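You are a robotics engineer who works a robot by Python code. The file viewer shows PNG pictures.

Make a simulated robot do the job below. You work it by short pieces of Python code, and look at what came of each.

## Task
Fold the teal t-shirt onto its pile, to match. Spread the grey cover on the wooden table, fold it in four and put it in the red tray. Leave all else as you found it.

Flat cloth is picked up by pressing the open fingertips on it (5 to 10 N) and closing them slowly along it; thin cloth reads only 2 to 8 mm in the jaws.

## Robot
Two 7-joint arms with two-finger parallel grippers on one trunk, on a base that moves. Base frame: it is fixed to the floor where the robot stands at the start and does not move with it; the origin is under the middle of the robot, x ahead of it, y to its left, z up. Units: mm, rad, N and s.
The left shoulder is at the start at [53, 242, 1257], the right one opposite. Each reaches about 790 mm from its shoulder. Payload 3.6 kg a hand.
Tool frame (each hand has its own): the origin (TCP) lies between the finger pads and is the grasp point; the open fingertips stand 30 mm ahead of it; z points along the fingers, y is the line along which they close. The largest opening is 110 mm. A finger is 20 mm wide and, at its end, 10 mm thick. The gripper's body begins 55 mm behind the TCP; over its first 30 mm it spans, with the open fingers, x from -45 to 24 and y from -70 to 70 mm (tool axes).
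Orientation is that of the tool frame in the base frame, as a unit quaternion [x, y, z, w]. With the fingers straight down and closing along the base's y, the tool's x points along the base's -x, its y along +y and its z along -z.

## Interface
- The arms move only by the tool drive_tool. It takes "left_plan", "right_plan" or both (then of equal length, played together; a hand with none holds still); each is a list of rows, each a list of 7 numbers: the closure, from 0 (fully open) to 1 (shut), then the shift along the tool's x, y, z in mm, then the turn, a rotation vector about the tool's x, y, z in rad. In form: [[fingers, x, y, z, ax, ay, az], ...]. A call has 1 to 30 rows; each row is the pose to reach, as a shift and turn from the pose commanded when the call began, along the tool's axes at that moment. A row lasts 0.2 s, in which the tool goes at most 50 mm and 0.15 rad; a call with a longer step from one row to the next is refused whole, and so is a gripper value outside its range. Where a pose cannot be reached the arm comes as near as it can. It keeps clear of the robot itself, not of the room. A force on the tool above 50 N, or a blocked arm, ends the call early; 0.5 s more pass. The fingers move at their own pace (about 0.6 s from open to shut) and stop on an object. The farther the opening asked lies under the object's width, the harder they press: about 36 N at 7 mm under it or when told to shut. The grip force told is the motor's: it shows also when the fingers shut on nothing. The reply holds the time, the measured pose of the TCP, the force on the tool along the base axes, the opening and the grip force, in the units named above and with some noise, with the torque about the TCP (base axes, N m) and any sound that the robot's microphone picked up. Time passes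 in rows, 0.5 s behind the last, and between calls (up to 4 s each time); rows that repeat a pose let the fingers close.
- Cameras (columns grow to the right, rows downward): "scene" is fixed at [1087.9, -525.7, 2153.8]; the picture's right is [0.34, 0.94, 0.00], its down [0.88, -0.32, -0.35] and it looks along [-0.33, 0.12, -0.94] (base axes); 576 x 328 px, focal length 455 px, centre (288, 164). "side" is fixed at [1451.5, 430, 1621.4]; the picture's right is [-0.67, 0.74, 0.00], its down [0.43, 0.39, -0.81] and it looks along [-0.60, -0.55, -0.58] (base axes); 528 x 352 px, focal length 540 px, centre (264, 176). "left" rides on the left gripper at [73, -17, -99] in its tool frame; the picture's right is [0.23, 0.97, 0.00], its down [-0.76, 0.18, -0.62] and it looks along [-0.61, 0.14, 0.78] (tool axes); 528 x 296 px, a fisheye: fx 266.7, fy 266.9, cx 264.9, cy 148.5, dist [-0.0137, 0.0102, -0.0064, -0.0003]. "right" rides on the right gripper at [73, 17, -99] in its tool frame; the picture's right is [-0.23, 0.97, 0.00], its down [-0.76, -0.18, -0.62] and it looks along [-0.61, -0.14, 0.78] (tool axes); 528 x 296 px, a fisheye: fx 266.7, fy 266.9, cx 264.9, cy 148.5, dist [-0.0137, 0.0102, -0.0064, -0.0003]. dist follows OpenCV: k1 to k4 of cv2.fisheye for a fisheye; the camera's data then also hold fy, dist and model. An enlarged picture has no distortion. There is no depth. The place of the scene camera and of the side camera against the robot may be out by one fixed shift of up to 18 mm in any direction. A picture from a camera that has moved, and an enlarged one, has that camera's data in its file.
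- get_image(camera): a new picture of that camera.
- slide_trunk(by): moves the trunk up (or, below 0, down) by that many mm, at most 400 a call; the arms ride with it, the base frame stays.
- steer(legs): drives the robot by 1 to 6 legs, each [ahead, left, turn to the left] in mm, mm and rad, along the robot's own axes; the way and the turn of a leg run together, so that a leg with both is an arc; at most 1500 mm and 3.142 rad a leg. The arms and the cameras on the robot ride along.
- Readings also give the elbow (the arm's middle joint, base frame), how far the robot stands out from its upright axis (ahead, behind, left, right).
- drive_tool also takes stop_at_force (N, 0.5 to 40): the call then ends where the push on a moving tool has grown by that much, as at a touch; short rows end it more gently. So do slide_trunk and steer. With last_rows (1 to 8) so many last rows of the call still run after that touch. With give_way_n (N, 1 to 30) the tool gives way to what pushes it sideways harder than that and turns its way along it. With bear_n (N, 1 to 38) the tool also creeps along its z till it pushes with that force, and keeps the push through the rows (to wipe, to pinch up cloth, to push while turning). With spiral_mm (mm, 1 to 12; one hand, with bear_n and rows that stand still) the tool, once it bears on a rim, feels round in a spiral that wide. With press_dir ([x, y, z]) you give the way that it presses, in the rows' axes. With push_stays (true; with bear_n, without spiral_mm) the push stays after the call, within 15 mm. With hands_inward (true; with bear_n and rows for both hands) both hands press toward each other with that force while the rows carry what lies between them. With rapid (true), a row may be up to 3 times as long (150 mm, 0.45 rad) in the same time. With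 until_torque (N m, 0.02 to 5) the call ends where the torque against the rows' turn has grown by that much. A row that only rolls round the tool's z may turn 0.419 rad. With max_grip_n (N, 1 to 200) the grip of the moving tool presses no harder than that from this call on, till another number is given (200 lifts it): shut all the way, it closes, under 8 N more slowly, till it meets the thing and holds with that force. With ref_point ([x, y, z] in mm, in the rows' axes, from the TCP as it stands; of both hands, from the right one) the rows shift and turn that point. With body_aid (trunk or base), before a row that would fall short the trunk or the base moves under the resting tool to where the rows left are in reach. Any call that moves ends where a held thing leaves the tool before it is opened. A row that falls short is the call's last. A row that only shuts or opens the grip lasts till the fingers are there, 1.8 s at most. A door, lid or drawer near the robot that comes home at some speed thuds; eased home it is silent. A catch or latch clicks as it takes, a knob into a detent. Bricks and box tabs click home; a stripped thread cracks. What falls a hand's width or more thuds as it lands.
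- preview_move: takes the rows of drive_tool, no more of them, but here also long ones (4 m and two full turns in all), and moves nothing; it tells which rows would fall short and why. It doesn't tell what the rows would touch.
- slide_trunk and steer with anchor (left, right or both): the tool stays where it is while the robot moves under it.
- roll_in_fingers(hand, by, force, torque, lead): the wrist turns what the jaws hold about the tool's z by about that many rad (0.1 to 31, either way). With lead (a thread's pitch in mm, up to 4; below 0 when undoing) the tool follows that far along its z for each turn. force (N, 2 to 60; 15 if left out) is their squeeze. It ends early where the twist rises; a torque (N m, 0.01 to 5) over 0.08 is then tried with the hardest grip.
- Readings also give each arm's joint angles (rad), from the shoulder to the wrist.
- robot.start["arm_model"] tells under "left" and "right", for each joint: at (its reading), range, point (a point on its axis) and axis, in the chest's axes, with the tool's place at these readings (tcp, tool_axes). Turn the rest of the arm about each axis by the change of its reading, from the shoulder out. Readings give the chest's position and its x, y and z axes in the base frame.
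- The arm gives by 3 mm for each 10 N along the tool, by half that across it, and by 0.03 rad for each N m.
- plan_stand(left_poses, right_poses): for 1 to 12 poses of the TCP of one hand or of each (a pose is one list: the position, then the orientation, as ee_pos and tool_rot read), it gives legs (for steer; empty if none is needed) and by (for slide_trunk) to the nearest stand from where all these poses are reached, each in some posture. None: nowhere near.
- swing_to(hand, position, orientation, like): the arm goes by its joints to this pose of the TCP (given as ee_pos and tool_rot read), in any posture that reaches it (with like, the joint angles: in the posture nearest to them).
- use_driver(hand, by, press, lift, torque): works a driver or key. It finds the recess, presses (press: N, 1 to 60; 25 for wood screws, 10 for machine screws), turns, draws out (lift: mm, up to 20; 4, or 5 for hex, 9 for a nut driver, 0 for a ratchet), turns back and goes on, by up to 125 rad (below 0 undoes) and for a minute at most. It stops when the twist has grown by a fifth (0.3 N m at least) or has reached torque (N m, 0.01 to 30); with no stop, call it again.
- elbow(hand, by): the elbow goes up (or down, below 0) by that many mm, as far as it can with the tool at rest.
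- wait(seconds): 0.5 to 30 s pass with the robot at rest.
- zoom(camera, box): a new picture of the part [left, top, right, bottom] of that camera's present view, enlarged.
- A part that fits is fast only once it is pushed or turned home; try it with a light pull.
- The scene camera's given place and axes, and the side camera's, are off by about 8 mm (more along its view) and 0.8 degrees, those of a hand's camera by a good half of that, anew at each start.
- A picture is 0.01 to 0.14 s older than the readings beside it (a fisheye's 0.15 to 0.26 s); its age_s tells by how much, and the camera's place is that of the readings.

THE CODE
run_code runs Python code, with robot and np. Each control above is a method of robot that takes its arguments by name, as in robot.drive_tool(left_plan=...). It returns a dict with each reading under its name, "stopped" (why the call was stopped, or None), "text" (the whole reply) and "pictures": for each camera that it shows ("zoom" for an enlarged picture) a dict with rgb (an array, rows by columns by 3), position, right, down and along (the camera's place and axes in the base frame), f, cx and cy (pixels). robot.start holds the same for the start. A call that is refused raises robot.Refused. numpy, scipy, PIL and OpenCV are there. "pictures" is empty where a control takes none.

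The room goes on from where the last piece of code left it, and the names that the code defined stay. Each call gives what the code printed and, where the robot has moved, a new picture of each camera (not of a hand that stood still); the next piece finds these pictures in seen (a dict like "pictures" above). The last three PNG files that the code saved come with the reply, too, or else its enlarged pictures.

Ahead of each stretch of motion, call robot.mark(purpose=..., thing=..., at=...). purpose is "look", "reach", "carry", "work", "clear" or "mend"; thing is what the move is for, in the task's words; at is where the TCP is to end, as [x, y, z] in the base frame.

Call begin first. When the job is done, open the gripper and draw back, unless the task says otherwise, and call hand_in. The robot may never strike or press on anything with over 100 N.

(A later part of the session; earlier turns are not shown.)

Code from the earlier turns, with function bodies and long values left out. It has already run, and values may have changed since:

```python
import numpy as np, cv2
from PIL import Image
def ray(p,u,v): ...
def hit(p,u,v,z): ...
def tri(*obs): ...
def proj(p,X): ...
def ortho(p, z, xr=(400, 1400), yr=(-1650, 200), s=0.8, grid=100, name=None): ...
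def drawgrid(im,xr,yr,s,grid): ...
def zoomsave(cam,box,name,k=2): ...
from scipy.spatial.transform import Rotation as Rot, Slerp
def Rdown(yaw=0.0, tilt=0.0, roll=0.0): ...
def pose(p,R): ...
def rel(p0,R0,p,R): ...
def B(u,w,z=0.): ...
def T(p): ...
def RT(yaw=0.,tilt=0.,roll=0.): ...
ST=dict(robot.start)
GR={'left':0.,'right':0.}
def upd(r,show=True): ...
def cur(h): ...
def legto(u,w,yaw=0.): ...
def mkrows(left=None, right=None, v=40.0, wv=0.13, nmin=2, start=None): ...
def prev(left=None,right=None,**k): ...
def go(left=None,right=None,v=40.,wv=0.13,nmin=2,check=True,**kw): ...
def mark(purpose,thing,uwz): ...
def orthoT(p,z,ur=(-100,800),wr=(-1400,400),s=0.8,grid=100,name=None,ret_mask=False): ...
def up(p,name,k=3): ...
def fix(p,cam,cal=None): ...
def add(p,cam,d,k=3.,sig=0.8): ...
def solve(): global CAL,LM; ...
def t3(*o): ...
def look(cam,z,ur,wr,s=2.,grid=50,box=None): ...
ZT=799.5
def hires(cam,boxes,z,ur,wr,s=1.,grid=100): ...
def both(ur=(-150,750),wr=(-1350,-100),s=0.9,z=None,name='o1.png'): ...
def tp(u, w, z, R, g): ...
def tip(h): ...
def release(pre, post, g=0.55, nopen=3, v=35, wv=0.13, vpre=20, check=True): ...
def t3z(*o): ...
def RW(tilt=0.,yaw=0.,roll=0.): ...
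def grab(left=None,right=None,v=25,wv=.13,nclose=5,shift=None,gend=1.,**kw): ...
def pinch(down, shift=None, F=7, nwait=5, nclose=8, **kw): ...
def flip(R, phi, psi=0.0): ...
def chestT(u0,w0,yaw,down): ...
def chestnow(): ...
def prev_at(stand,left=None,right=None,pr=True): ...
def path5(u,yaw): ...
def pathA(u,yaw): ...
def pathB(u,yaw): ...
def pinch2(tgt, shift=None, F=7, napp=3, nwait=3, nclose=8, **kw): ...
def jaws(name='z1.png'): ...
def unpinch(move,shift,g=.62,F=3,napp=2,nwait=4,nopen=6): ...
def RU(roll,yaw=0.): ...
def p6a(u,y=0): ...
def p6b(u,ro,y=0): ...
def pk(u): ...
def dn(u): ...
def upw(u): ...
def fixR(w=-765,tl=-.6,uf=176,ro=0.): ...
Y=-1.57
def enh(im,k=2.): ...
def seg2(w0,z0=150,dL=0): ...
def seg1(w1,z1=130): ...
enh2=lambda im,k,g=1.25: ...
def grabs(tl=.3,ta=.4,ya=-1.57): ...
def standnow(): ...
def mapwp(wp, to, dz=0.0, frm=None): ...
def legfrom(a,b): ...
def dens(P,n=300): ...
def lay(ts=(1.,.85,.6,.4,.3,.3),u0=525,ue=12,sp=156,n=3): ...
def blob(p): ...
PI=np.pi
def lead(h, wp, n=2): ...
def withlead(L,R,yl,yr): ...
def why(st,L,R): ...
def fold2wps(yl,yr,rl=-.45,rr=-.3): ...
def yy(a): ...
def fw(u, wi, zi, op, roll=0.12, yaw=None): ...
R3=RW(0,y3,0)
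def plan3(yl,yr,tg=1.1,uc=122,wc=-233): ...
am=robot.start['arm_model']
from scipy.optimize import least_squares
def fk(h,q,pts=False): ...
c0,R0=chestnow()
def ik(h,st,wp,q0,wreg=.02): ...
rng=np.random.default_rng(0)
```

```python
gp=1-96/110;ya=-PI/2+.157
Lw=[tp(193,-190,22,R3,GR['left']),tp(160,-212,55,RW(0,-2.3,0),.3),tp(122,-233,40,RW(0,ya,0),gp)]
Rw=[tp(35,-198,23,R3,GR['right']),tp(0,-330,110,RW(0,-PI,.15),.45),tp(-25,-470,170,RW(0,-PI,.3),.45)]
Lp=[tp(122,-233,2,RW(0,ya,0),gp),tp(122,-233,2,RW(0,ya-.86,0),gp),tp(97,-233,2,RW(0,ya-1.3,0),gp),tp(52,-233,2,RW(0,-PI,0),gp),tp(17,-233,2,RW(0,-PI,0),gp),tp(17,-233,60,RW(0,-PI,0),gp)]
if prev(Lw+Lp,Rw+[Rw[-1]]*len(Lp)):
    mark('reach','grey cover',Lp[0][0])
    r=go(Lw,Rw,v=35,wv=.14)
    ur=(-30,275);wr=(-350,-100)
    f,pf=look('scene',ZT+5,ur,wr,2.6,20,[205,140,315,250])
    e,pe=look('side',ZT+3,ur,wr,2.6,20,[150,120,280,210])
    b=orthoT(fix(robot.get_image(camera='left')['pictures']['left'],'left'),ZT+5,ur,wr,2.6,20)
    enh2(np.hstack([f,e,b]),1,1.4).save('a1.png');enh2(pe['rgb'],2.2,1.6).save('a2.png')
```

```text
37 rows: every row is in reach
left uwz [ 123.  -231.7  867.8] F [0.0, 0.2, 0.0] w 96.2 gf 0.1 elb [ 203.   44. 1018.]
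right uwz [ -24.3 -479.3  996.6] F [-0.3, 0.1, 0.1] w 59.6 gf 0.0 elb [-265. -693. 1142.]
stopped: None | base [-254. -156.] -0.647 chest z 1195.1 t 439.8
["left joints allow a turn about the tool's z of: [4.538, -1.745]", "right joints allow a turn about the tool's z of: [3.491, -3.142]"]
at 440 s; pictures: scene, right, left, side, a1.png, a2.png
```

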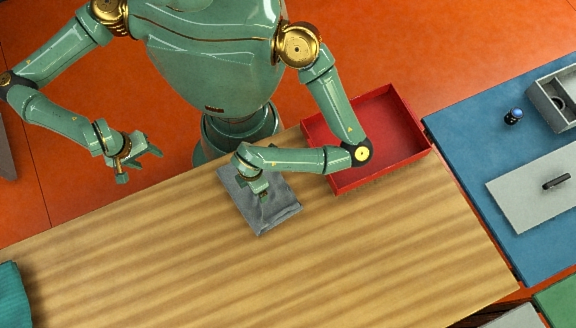

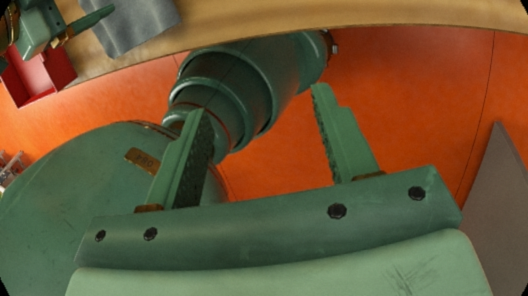

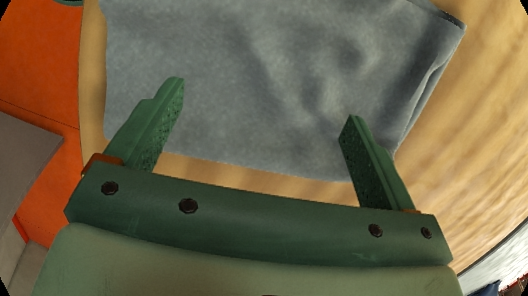

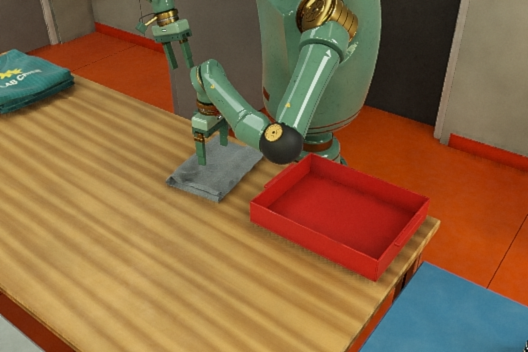

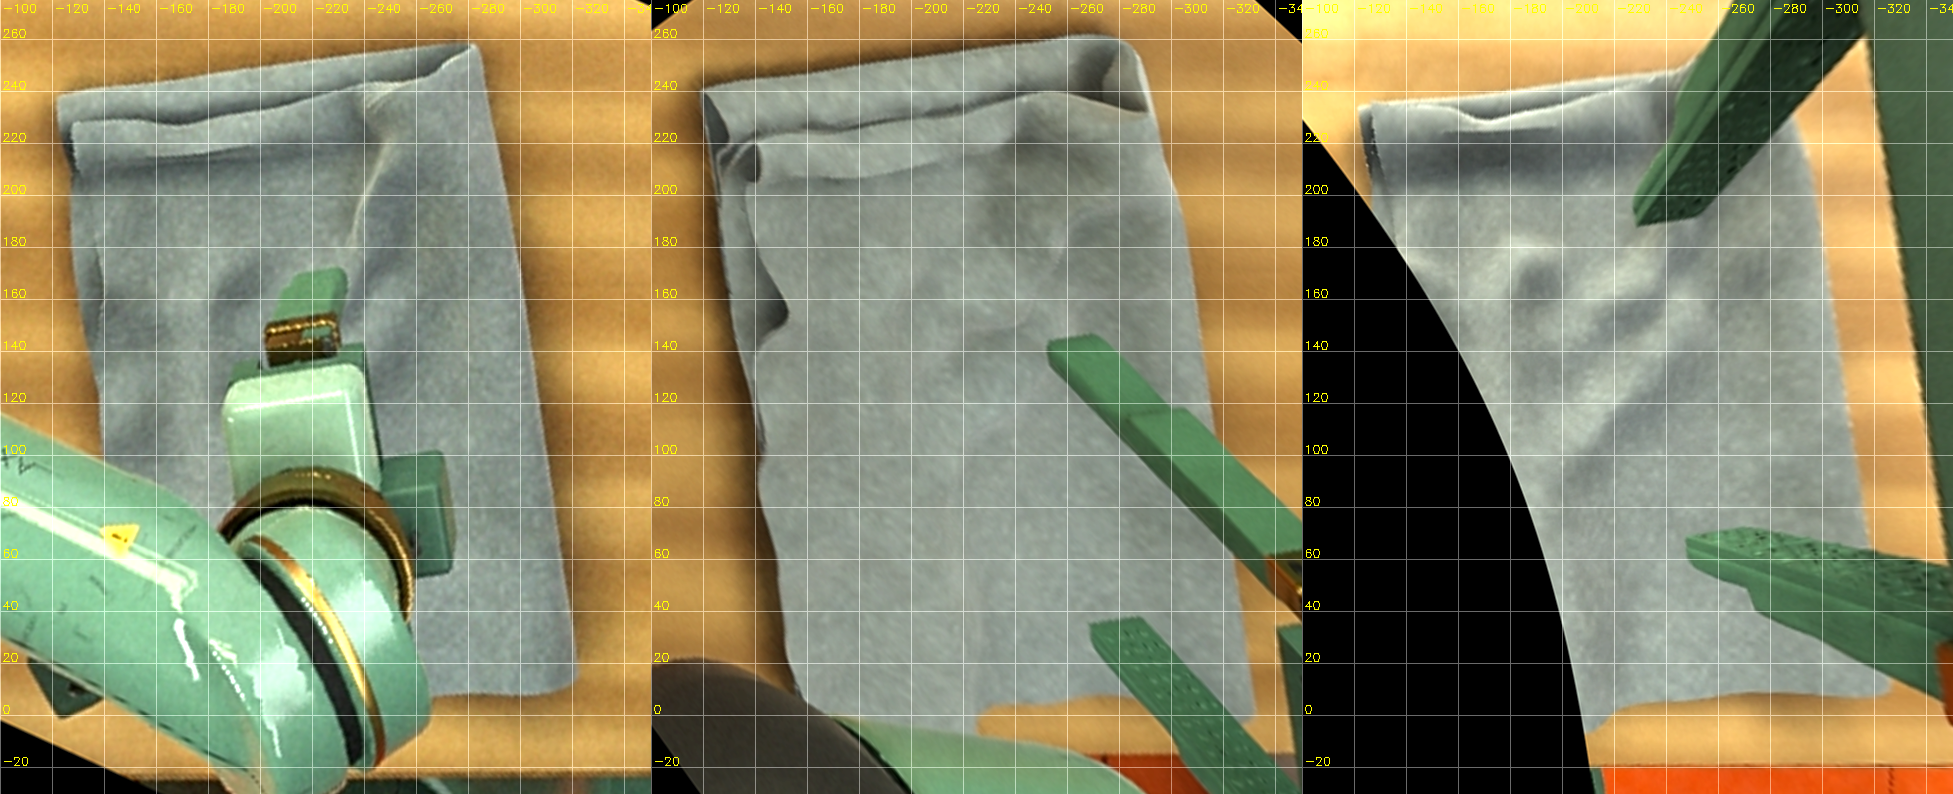

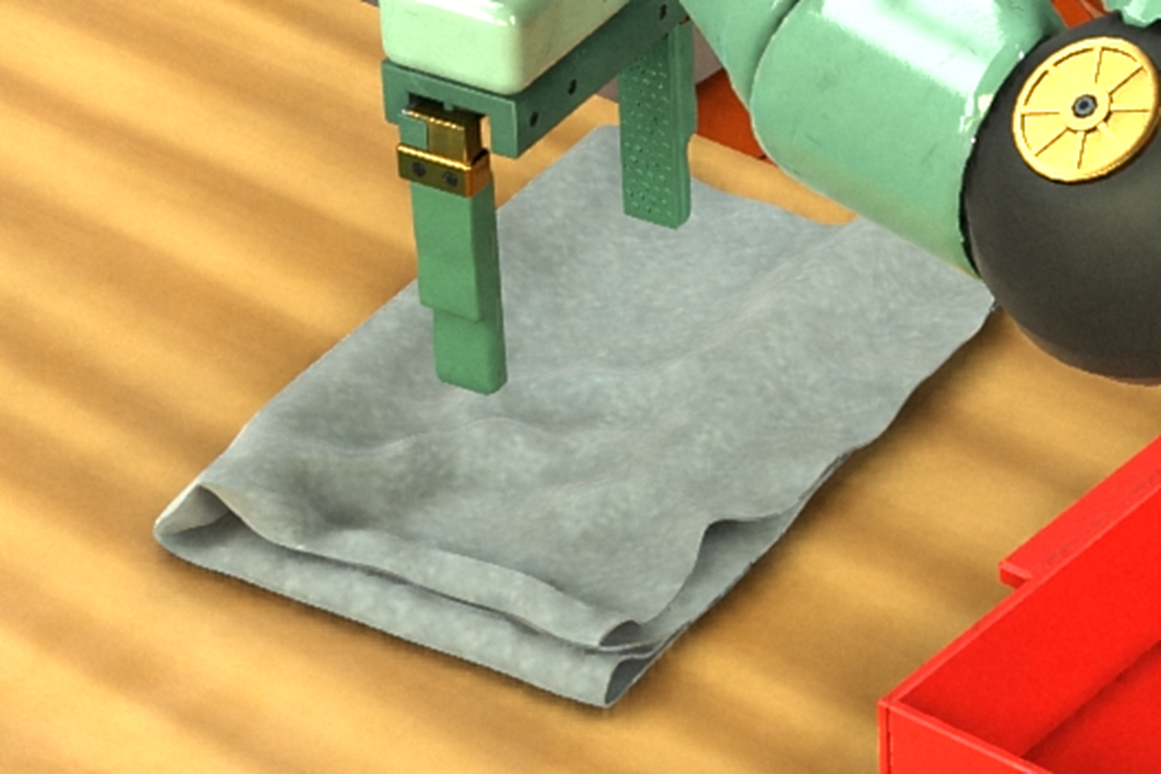

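```python
r=go([tp(122,-233,9,RW(0,ya,0),gp)],None,v=16)
z0=9
Lp=[tp(122,-233,z0,RW(0,ya-.7,0),gp),tp(100,-233,z0,RW(0,ya-1.28,0),gp),tp(58,-233,z0,RW(0,-PI+.03,0),gp),tp(20,-233,z0,RW(0,-PI,0),gp)]
rows=mkrows(Lp,None,v=14,wv=.105)['left_plan']
rows=[[gp,0,0,1.5,0,0,0],[gp,0,0,3,0,0,0],[gp,0,0,3,0,0,0],[gp,0,0,3,0,0,0]]+[r_[:3]+[r_[3]+3]+r_[4:] for r_ in rows]
t=robot.preview_move(left_plan=rows)['text'];print(len(rows),t)
if not r['stopped'] and t.startswith('every row'):
    mark('work','grey cover',tp(20,-233,2,RW(0,-PI,0),gp)[0])
    r=upd(robot.drive_tool(left_plan=rows,bear_n=5,push_stays=True))
    print(tip('left'))
    ur=(-80,180);wr=(-400,-70)
    f,pf=look('scene',ZT+5,ur,wr,2.6,20,[185,125,315,235])
    e,pe=look('side',ZT+3,ur,wr,2.6,20,[150,105,290,200])
    enh2(np.hstack([f,e]),1,1.4).save('a1.png');enh2(pe['rgb'],2.2,1.6).save('a2.png')
```

```text
left uwz [ 121.5 -233.3  838.3] F [-0.2, 0.0, -0.1] w 96.2 gf 0.0 elb [ 192.   47. 1002.]
right uwz [ -24.1 -479.1  996.5] F [-0.4, -0.2, -0.2] w 59.6 gf 0.2 elb [-264. -693. 1142.]
stopped: None | base [-254. -156.] -0.647 chest z 1195.0 t 440.7
["left joints allow a turn about the tool's z of: [4.189, -1.745]"]
24 every row is in reach
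left uwz [  20.8 -233.5  831.7] F [1.8, 0.0, 4.6] w 96.0 gf 0.0 elb [176.   6. 978.]
right uwz [ -24.1 -479.   996.5] F [-0.2, 0.0, -0.1] w 59.6 gf 0.1 elb [-264. -693. 1142.]
stopped: None | base [-254. -156.] -0.647 chest z 1195.0 t 446.0
['left_still pressing with: 5', "left joints allow a turn about the tool's z of: [2.793, -2.967]"]
[  21.  -233.5    2.2]
at 446 s; pictures: scene, left, side, a1.png, a2.png
```

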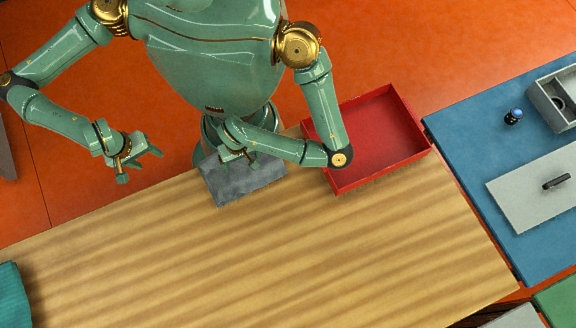

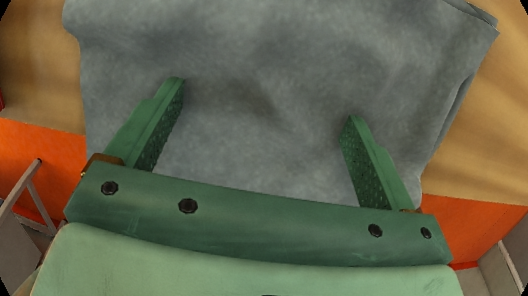

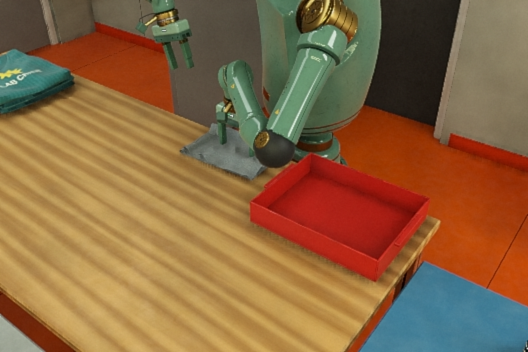

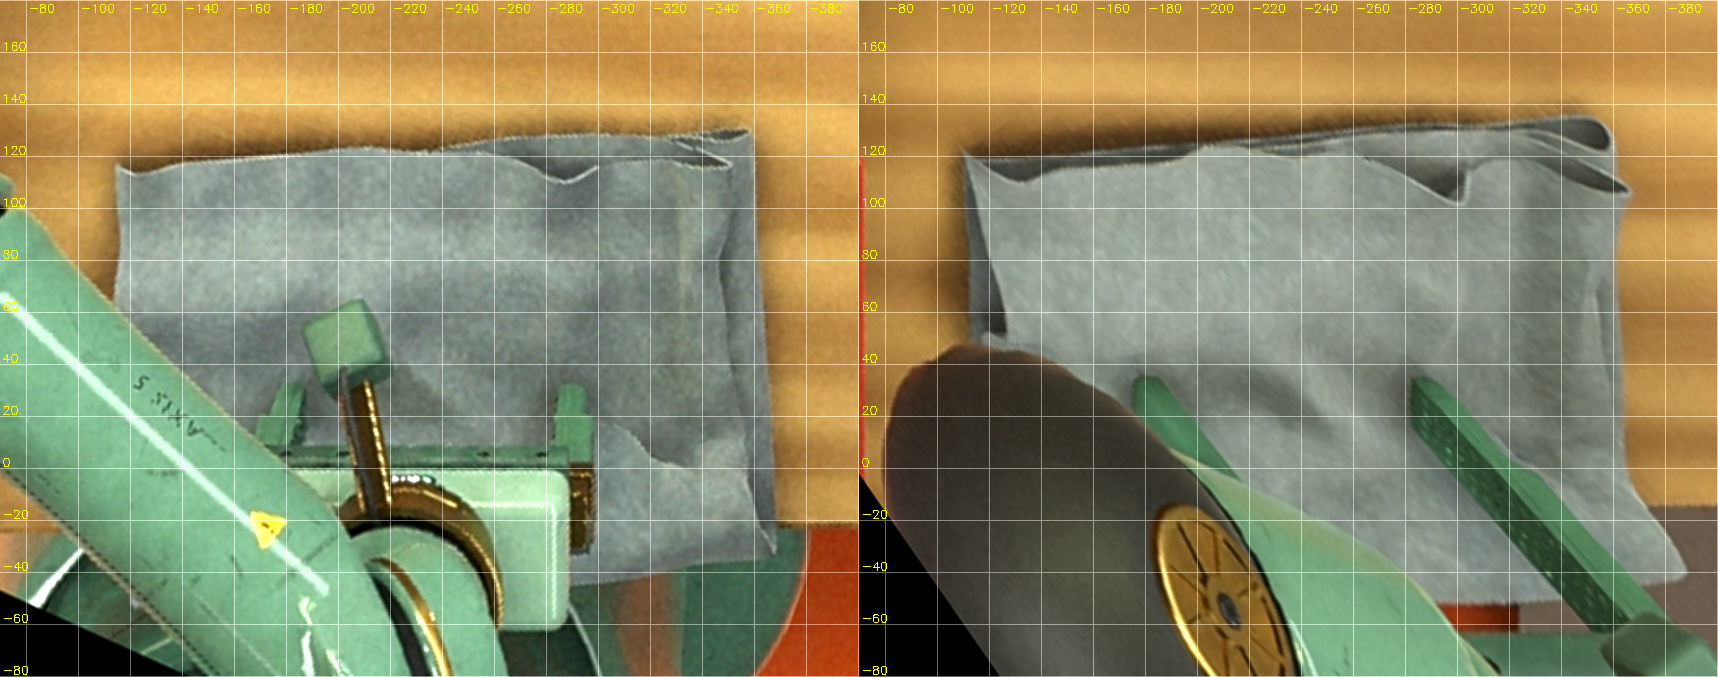

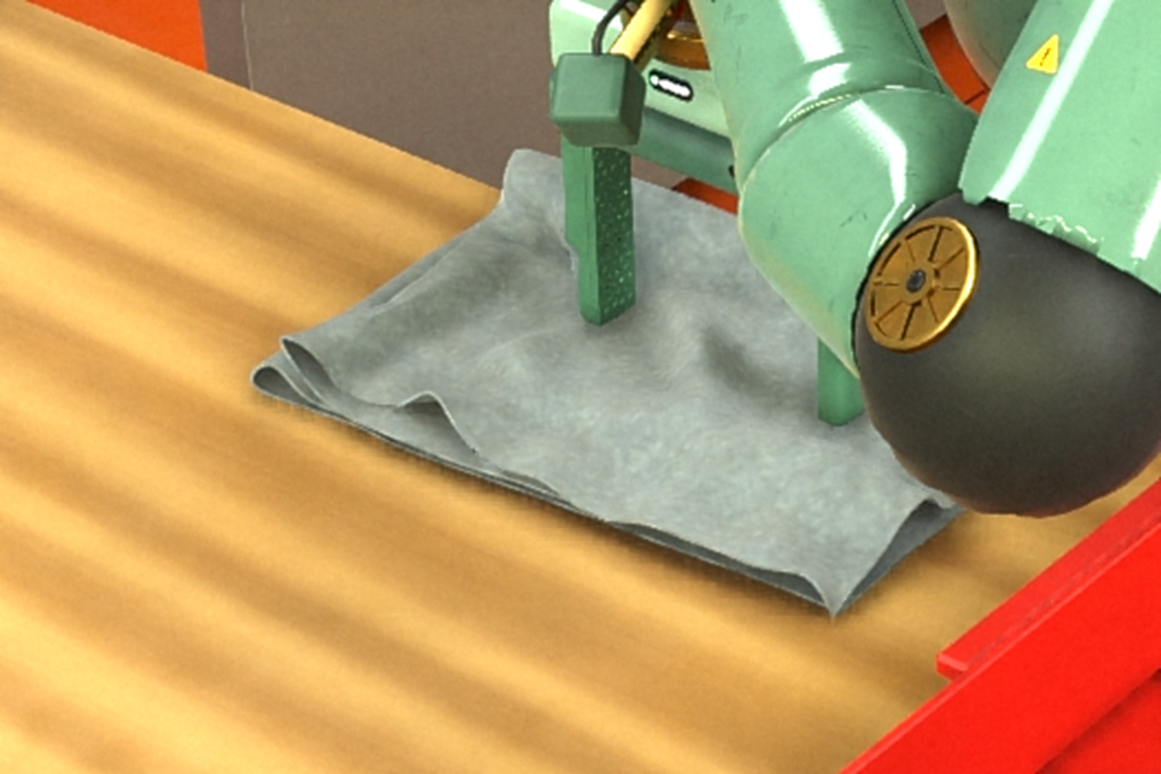

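```python
zc=tip('left')[2]
p0,R0_=cur('left');d=R0_.inv().apply(B(-12,0,0)-B(0,0,0))
rows=[[gp]+list(d*a)+[0,0,.05*a] for a in(.2,.55,.85,1.)]
r=upd(robot.drive_tool(left_plan=rows,bear_n=5))
if not r['stopped']:
    t_=tip('left');print(t_)
    Lw=[tp(t_[0],t_[1],25,RW(0,-PI-.05,0),gp),tp(25,-215,85,RW(0,-2.6,0),.4)]
    if prev(Lw,None,v=22):
        mark('clear','grey cover',Lw[-1][0])
        r=go(Lw,None,v=22)
    ur=(-80,180);wr=(-400,-70)
    f,pf=look('scene',ZT+5,ur,wr,2.6,20,[185,125,315,235])
    e,pe=look('side',ZT+3,ur,wr,2.6,20,[150,105,290,200])
    b=orthoT(fix(robot.get_image(camera='left')['pictures']['left'],'left'),ZT+5,ur,wr,2.6,20)
    enh2(np.hstack([f,b]),1,1.4).save('a1.png');enh2(pe['rgb'],2.2,1.6).save('a2.png')
```

```text
left uwz [   8.1 -233.   831.8] F [1.3, 0.5, 4.7] w 96.0 gf 0.1 elb [174.  -1. 975.]
right uwz [ -24.2 -479.2  996.4] F [-0.2, -0.2, -0.1] w 59.6 gf 0.0 elb [-264. -693. 1142.]
stopped: None | base [-254. -156.] -0.647 chest z 1195.0 t 447.1
["left joints allow a turn about the tool's z of: [2.793, -2.967]"]
[   8.4 -233.     2.3]
9 rows: left hand would fall short: row 9 (row 9: joint 4 at its end (1 is at the shoulder); short by 6.0 mm and 0.07 rad; the last pose is in reach with the trunk moved by 50.0 mm; with body_aid the robot looks for a place from which the rows are in reach)
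at 447 s; pictures: scene, left, side, a1.png, a2.png
```

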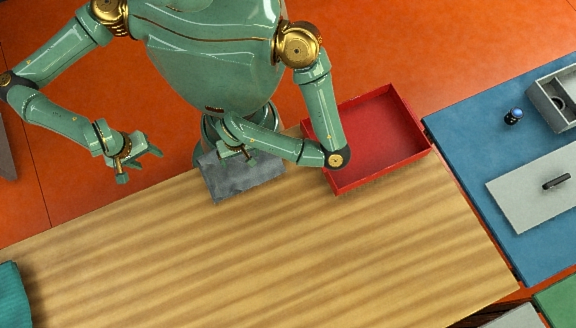

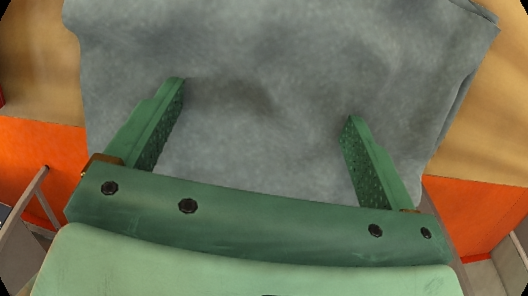

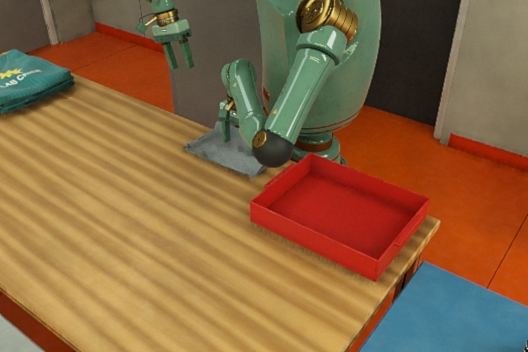

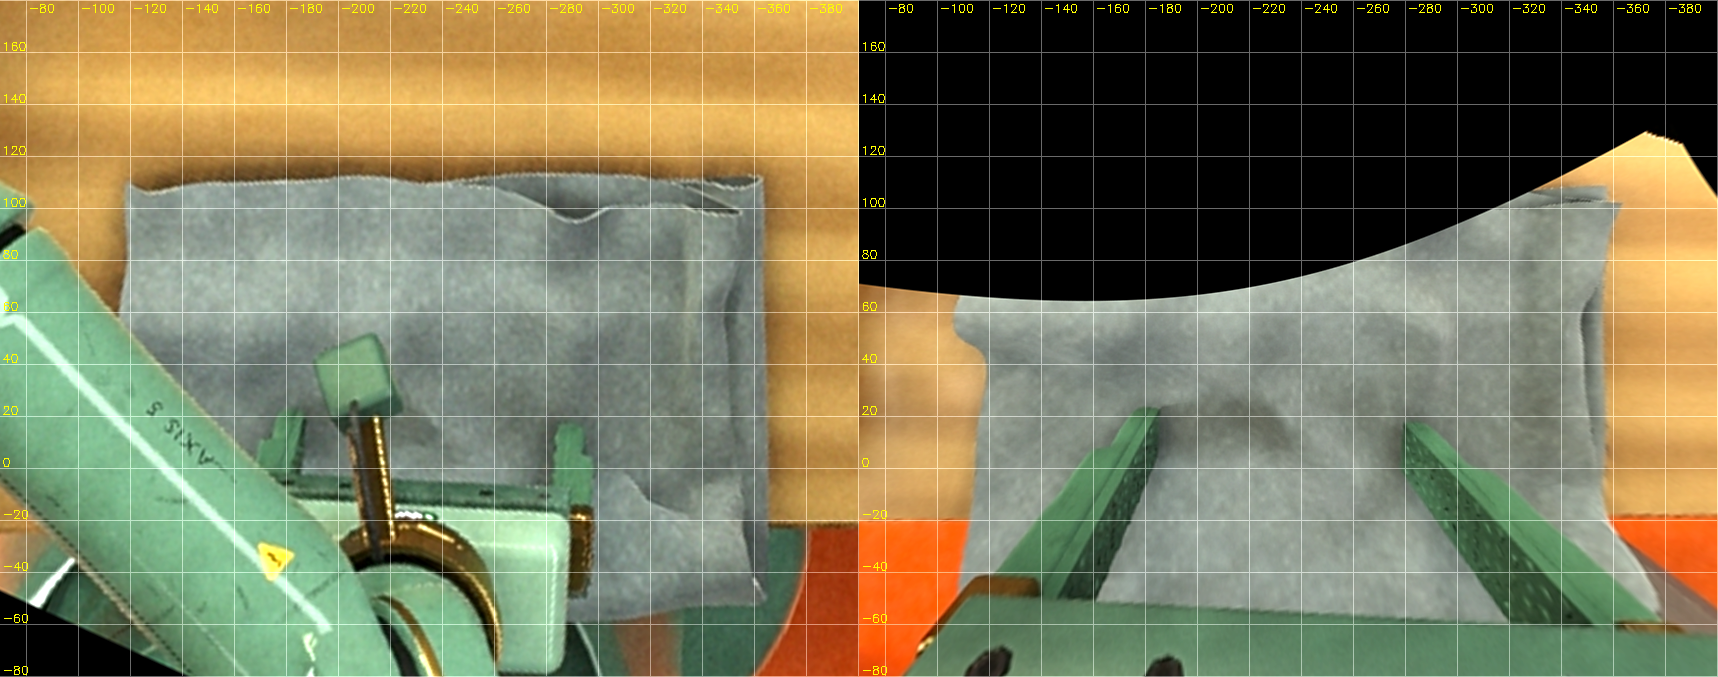

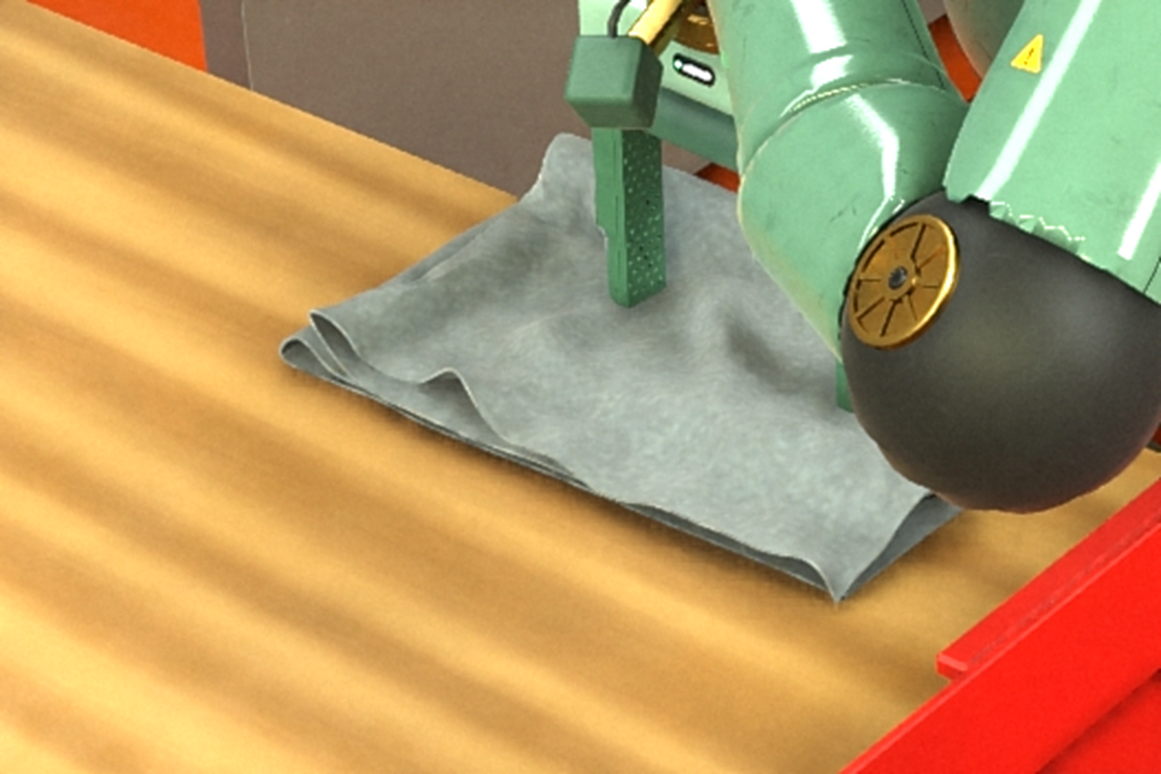

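```python
t_=tip('left')
Lw=[tp(t_[0]+2,t_[1],24,RW(0,-PI-.05,0),gp),tp(70,-250,85,RW(0,-2.55,0),.4)]
def planL(tg=1.15):
    return [tp(-120,-145,70,RW(.5,Y,0),.5),tp(-90,-145,20,RW(tg,Y,0),.5),tp(-30,-145,-8,RW(tg,Y,0),.5),tp(-30,-145,5,RW(tg,Y,0),1),tp(20,-145,110,RW(.8,Y,0),1),tp(100,-145,240,RW(.55,Y,0),1)]
def planT(w_=238):
    return [tp(150,w_,240,RW(.5,Y,0),1),tp(228,w_,165,RW(.5,Y,0),1),tp(150,w_,110,RW(.5,Y,0),1),tp(55,w_,12,RW(.55,Y,0),1),tp(0,w_,120,RW(.5,Y,0),.7)]
for u0 in(-470,-500,-530):
    print(u0,why((u0,-233,0,65),planL(),None))
for u0 in(-400,-440,-480):
    print('tray',u0,why((u0,150,0,65),planT(),None))
if prev(Lw,None,v=22):
    mark('clear','grey cover',Lw[-1][0])
    r=go(Lw,None,v=22)
```

```text
-470 l:2, 3  the arm would meet the robot's body 60.0 mm and 0.611 rad
-500 OK
-530 OK
tray -400 OK
tray -440 OK
tray -480 OK
10 rows: every row is in reach
left uwz [  70.8 -249.2  912.8] F [-0.5, 0.1, -0.2] w 65.7 gf 0.2 elb [ 230.  -11. 1055.]
right uwz [ -24.1 -479.   996.5] F [-0.3, 0.0, 0.0] w 59.6 gf 0.1 elb [-264. -693. 1142.]
stopped: None | base [-254. -156.] -0.647 chest z 1194.8 t 449.7
["left joints allow a turn about the tool's z of: [3.84, -2.618]"]
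at 450 s; pictures: scene, left, side
```

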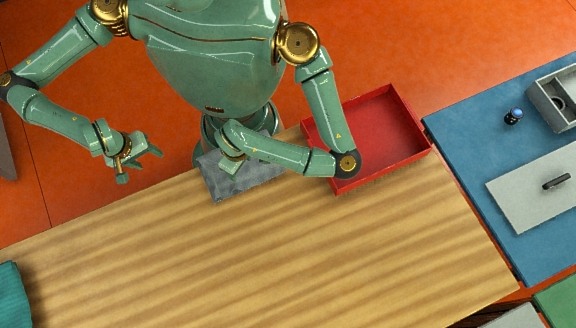

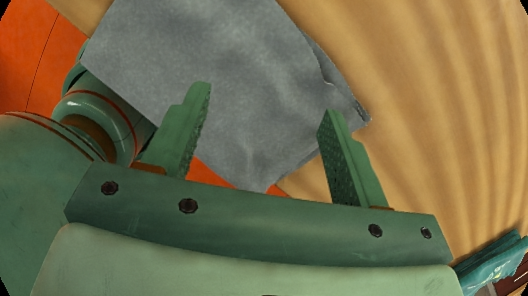

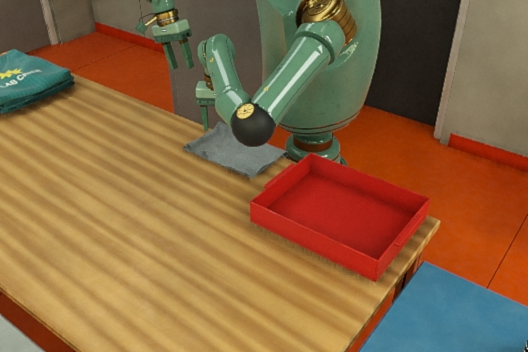

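```python
print('start',T([0,0,0]))
a=orthoT(fix(seen['side'],'side'),0,(-2200,200),(-1800,1200),.3,200)
b=orthoT(fix(seen['scene'],'scene'),0,(-2200,200),(-1800,1200),.3,200)
Image.fromarray(np.hstack([a,b])).save('a1.png')
ur=(-80,180);wr=(-400,-70)
b=orthoT(fix(seen['left'],'left'),ZT+8,ur,wr,2.6,20);enh2(b,1,1.3).save('a2.png')
```

```text
start [-472.28329387  311.21936047    0.        ]
at 450 s; pictures: a1.png, a2.png
```

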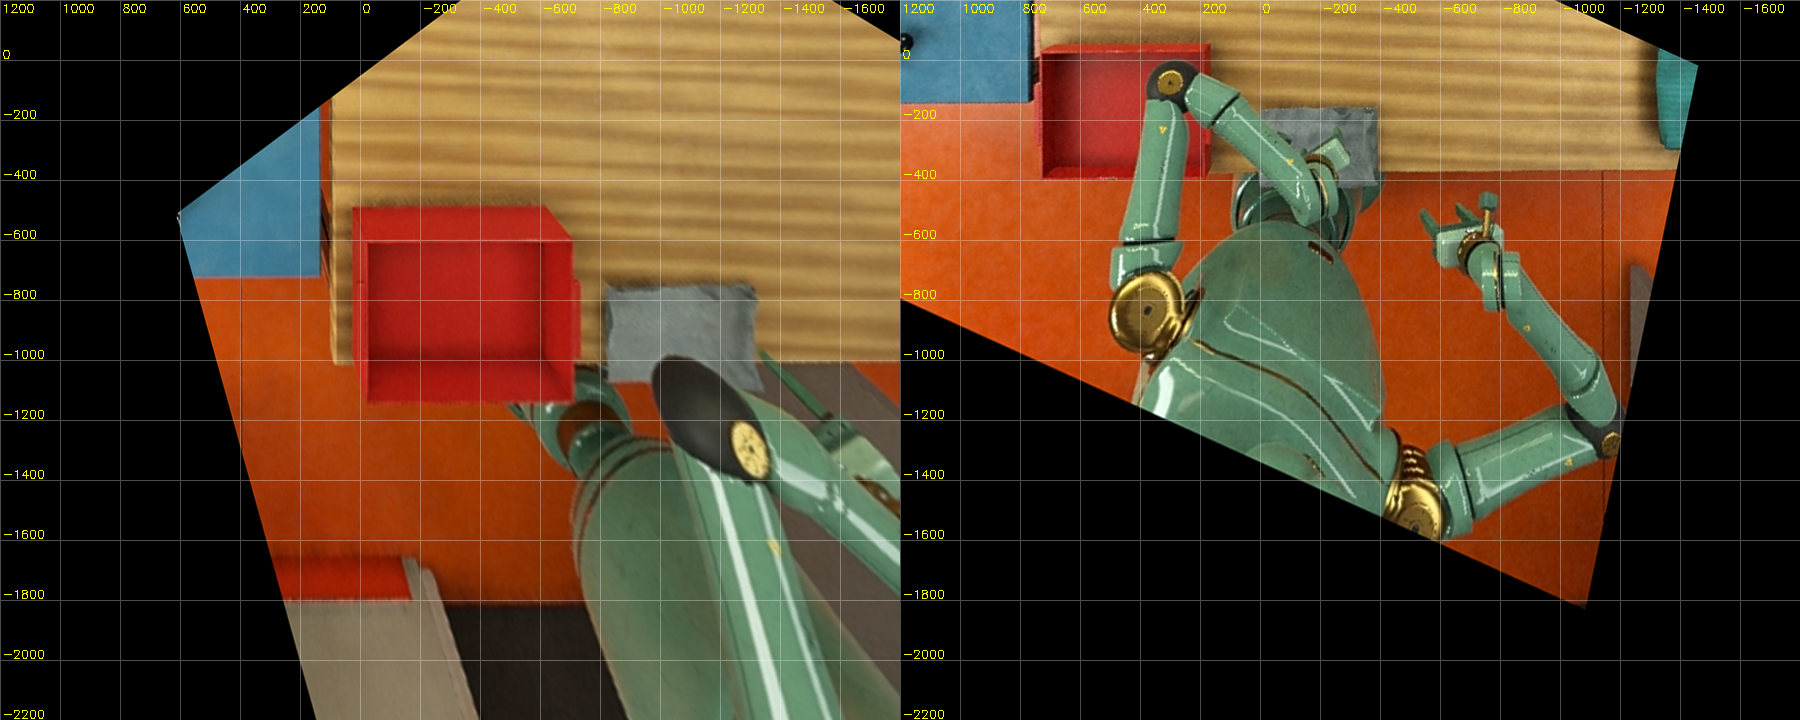

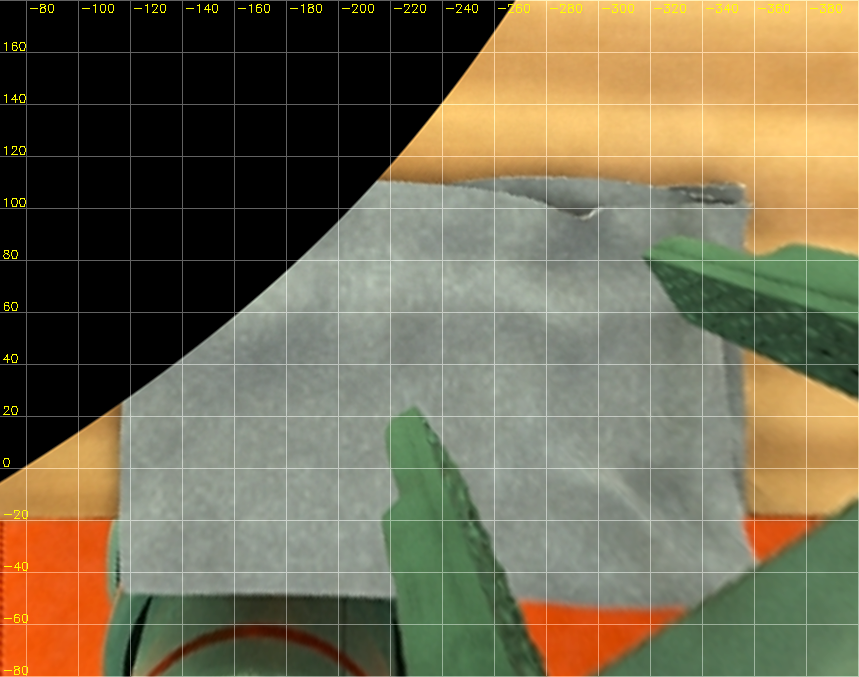

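```python
S3=(-520,-236,0)
mark('reach','grey cover',(-199,-124,ZT+115))
r=upd(robot.steer(legs=[legto(*S3)]))
print(tip('left'),tip('right'),ST['right_joint angles'])
st=standnow()+(1258.4-ST['chest position'][2],)
tgt=tp(-110,-330,95,RW(1.0,-Y,0),.5)
q1,ep,er,el=ik('right',st,tgt,np.array([.85,.5,-1.6,1.95,.2,-1.7,.6]));print(q1.round(2),ep,er,el)
q0=np.array(ST['right_joint angles']);c0,R0=chestnow()
for a in np.linspace(0,1,11):
    p,Rt,P=fk('right',q0+(q1-q0)*a,True);tp_=T(c0+R0.apply(p+Rt.apply([0,0,30])));print(round(a,1),(tp_-[0,0,ZT]).round(),T(c0+R0.apply(P[3])).round())
```

```text
left uwz [-204.  -113.7  912.6] F [-0.5, -0.2, -0.3] w 65.7 gf 0.1 elb [-220.  173. 1055.]
right uwz [-140.6 -353.2  996.4] F [-0.2, -0.3, 0.1] w 59.6 gf 0.1 elb [-201. -668. 1142.]
stopped: None | base [-516. -237.] 0.004 chest z 1194.6 t 452.2
[-204.1 -114.    83.1] [-146.  -346.3  168.2] [1.482, 0.752, -1.351, 2.108, -2.032, 1.838, 0.115]
[ 0.65  0.53 -1.4   2.4   0.37 -2.22  0.54] 0.019199296372835406 0.0005052931793161964 [-300.27943368 -611.34125586  945.27917132]
0.0 [-147. -346.  169.] [-202. -669. 1142.]
0.1 [-175. -274.  172.] [-203. -663. 1121.]
0.2 [-200. -210.  202.] [-206. -658. 1099.]
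0.3 [-205. -165.  248.] [-212. -652. 1078.]
0.4 [-185. -143.  290.] [-219. -646. 1056.]
0.5 [-144. -145.  310.] [-228. -641. 1036.]
0.6 [ -99. -165.  297.] [-239. -635. 1016.]
0.7 [ -66. -199.  254.] [-252. -629.  997.]
0.8 [ -59. -241.  194.] [-268. -623.  979.]
0.9 [ -78. -286.  137.] [-284. -617.  962.]
1.0 [-112. -329.   98.] [-303. -611.  947.]
at 452 s; pictures: scene, right, left, side
```

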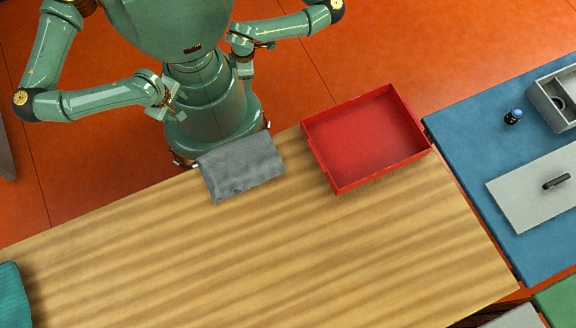

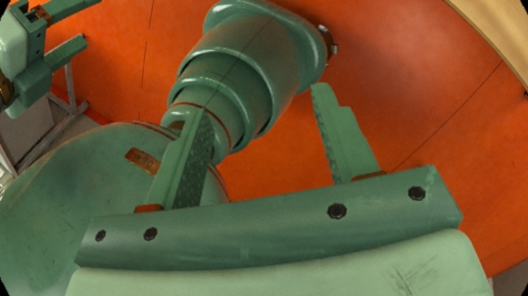

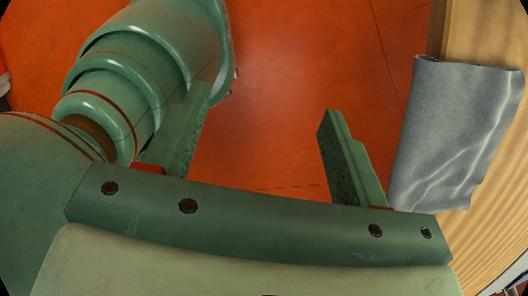

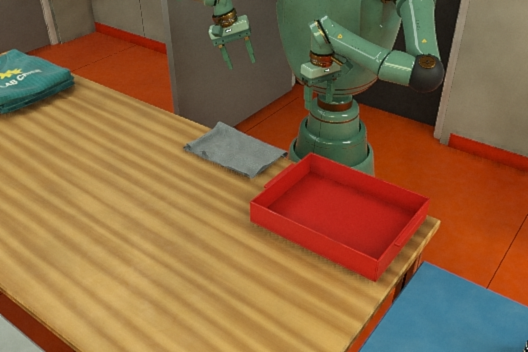

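```python
pl0=robot.zoom(camera='left',box=[370,30,528,230])['pictures']['zoom'];enh2(pl0['rgb'],1.8,1.5).save('a1.png')
tg=1.15
Lw=[tp(-140,-130,50,RW(.55,-1.72,0),.45),tp(-75,-146,2,RW(tg,Y,0),.5)]
if prev(Lw+planL()[2:],None):
    mark('reach','grey cover',tp(-28,-146,3,RW(tg,Y,0),1)[0])
    r=go(Lw,None,v=35)
    p=robot.get_image(camera='left')['pictures']['left'];enh2(p['rgb'],2.2,1.3).save('a2.png')
```

```text
23 rows: every row is in reach
left uwz [-101.8 -145.4  813.7] F [-0.1, -0.1, 0.1] w 56.7 gf 0.0 elb [-265.  133.  971.]
right uwz [-140.2 -353.1  996.2] F [0.0, -0.3, 0.0] w 59.6 gf 0.0 elb [-201. -668. 1142.]
stopped: None | base [-516. -237.] 0.004 chest z 1194.6 t 454.7
["left joints allow a turn about the tool's z of: [4.712, -3.491]"]
at 455 s; pictures: scene, left, side, a1.png, a2.png
```

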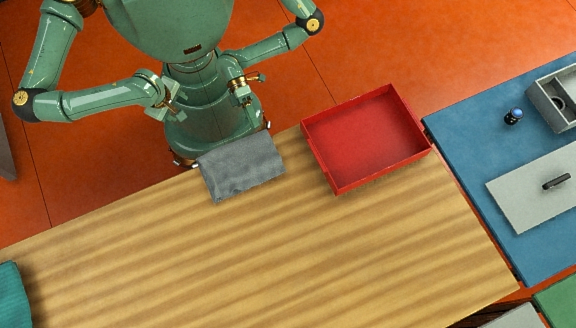

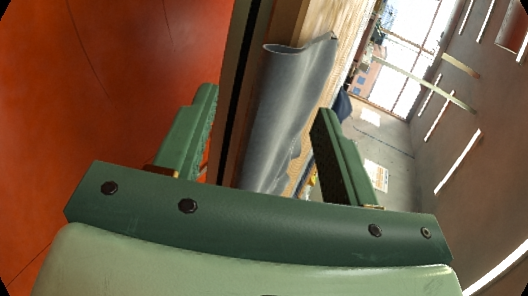

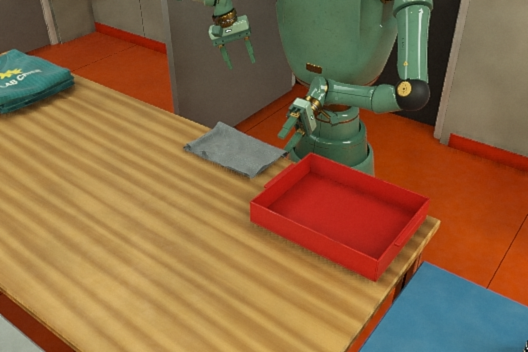

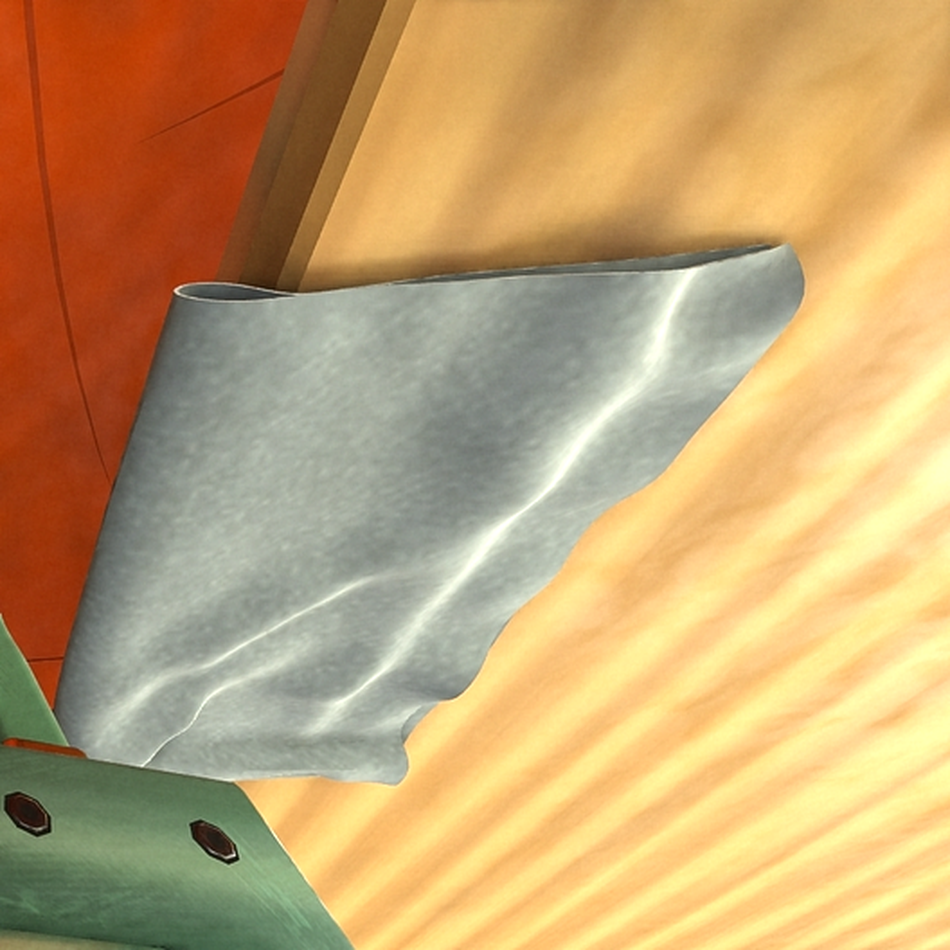

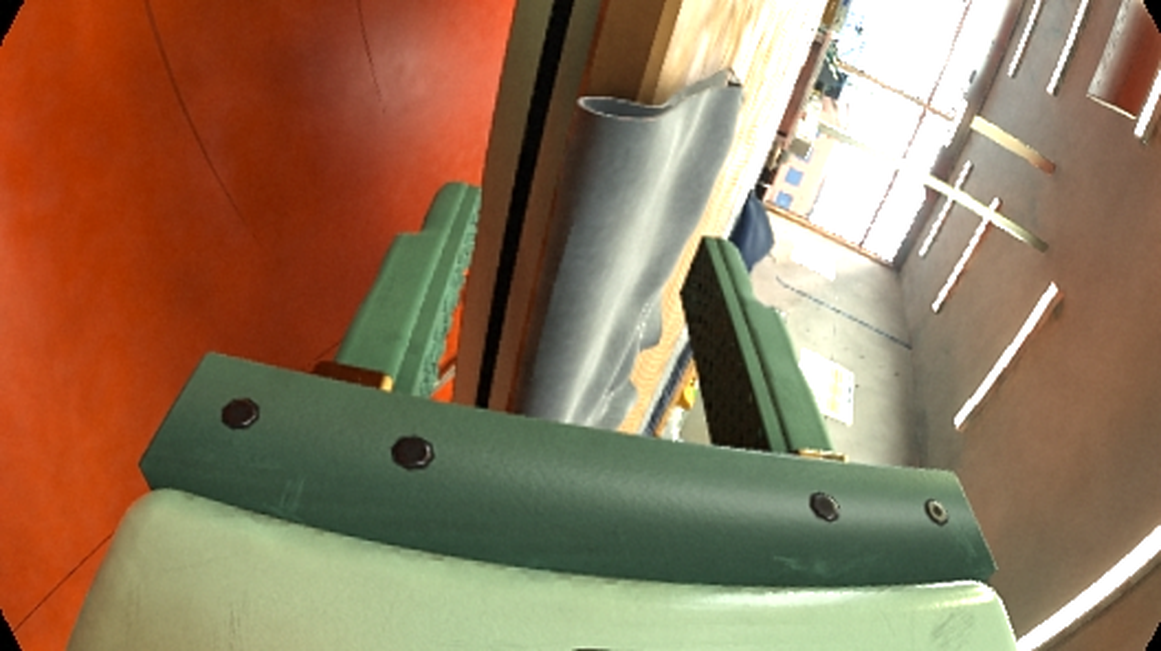

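```python
print('spine left end',t3z((pl0,'left',174,292,1.8),(p,'left',578,103,2.2)))
print('table edge at cloth',t3z((pl0,'left',301,293,1.8),(p,'left',662,104,2.2)))
tgt=tp(-100,-328,60,RW(1.05,-Y,0),.5)
st=standnow()+(1258.4-ST['chest position'][2],)
q1,ep,er,el=ik('right',st,tgt,np.array([.85,.5,-1.6,1.95,.2,-1.7,.6]));print(q1.round(2),ep,er,el,ST['left_joint angles'])
mark('reach','grey cover',tgt[0])
try:
    r=upd(robot.swing_to(hand='right',position=[float(a) for a in B(*tgt[0])],orientation=[float(a) for a in tgt[1].as_quat()],like=[float(a) for a in q1]))
    print(tip('right'),ST['right_joint angles'])
except robot.Refused as e: print('refused',e)
```

```text
spine left end (array([ -58., -118.,  -16.]), [2.1, 2.1])
table edge at cloth (array([ -30., -117.,   -0.]), [1.5, 1.5])
[ 0.69  0.55 -1.52  2.27  0.21 -2.07  0.6 ] 0.011418669948722569 0.0002488025516957574 [-294.44942461 -616.93121562  951.77699729] [0.855, 0.504, -1.796, 1.984, 0.089, -1.927, 0.841]
left uwz [-102.  -145.3  814.1] F [-0.2, 0.2, -0.1] w 56.7 gf 0.1 elb [-265.  133.  972.]
right uwz [-125.9 -328.1  874.4] F [-0.3, -0.3, -0.7] w 59.6 gf 0.0 elb [-308. -616.  947.]
stopped: None | base [-516. -237.] 0.004 chest z 1194.9 t 459.4
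[ -99.9 -328.    60. ] [0.634, 0.553, -1.461, 2.26, 0.169, -2.016, 0.529]
at 459 s; pictures: scene, right, side
```

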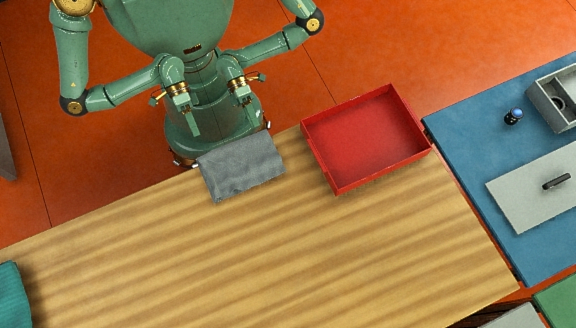

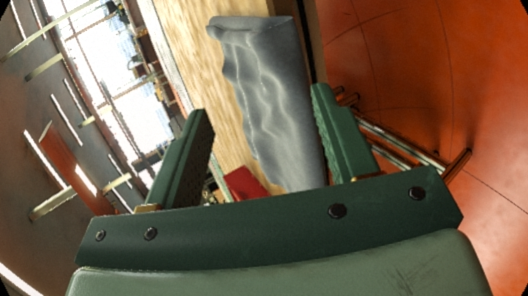

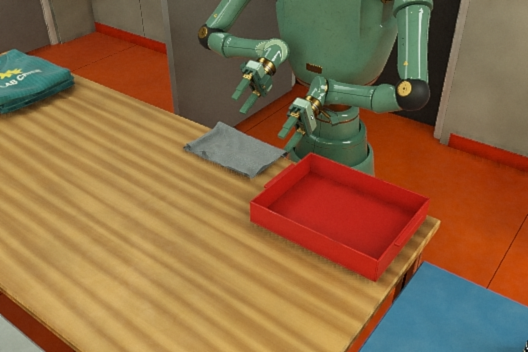

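```python
pr0=robot.zoom(camera='right',box=[190,0,350,160])['pictures']['zoom'];enh2(pr0['rgb'],1.8,1.3).save('a1.png')
tg=1.25
Lw=[tp(-62,-146,-5,RW(tg,Y,0),.48)];Rw=[tp(-66,-328,8,RW(tg,-Y,0),.45)]
L2=[tp(-26,-146,-5,RW(tg,Y,0),.5),tp(-34,-146,3,RW(tg,Y,0),1),tp(0,-146,80,RW(.9,Y,0),1),tp(60,-146,230,RW(.55,Y,0),1)]
R2=[tp(-24,-328,8,RW(tg,-Y,0),.5),tp(-30,-328,6,RW(tg,-Y,0),1),tp(0,-328,80,RW(.9,-Y,0),1),tp(60,-328,230,RW(.55,-Y,0),1)]
if prev(Lw+L2,Rw+R2):
    mark('reach','grey cover',R2[1][0])
    r=go(Lw,Rw,v=20)
    pr1=robot.zoom(camera='right',box=[170,0,370,200])['pictures']['zoom'];enh2(pr1['rgb'],1.8,1.3).save('a2.png')
    pl1=robot.zoom(camera='left',box=[170,0,370,200])['pictures']['zoom'];enh2(pl1['rgb'],1.8,1.3).save('a3.png')
```

```text
13 rows: every row is in reach
left uwz [ -90.5 -146.9  803.5] F [-0.3, 0.0, -0.3] w 56.7 gf 0.1 elb [-265.  124.  967.]
right uwz [ -94.2 -328.2  816.8] F [-0.6, -0.4, -0.5] w 59.6 gf 0.1 elb [-302. -608.  946.]
stopped: None | base [-516. -237.] 0.004 chest z 1194.9 t 461.0
["left joints allow a turn about the tool's z of: [4.712, -3.316]", "right joints allow a turn about the tool's z of: [3.491, -4.712]"]
at 461 s; pictures: scene, right, left, side, a1.png, a2.png, a3.png
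```

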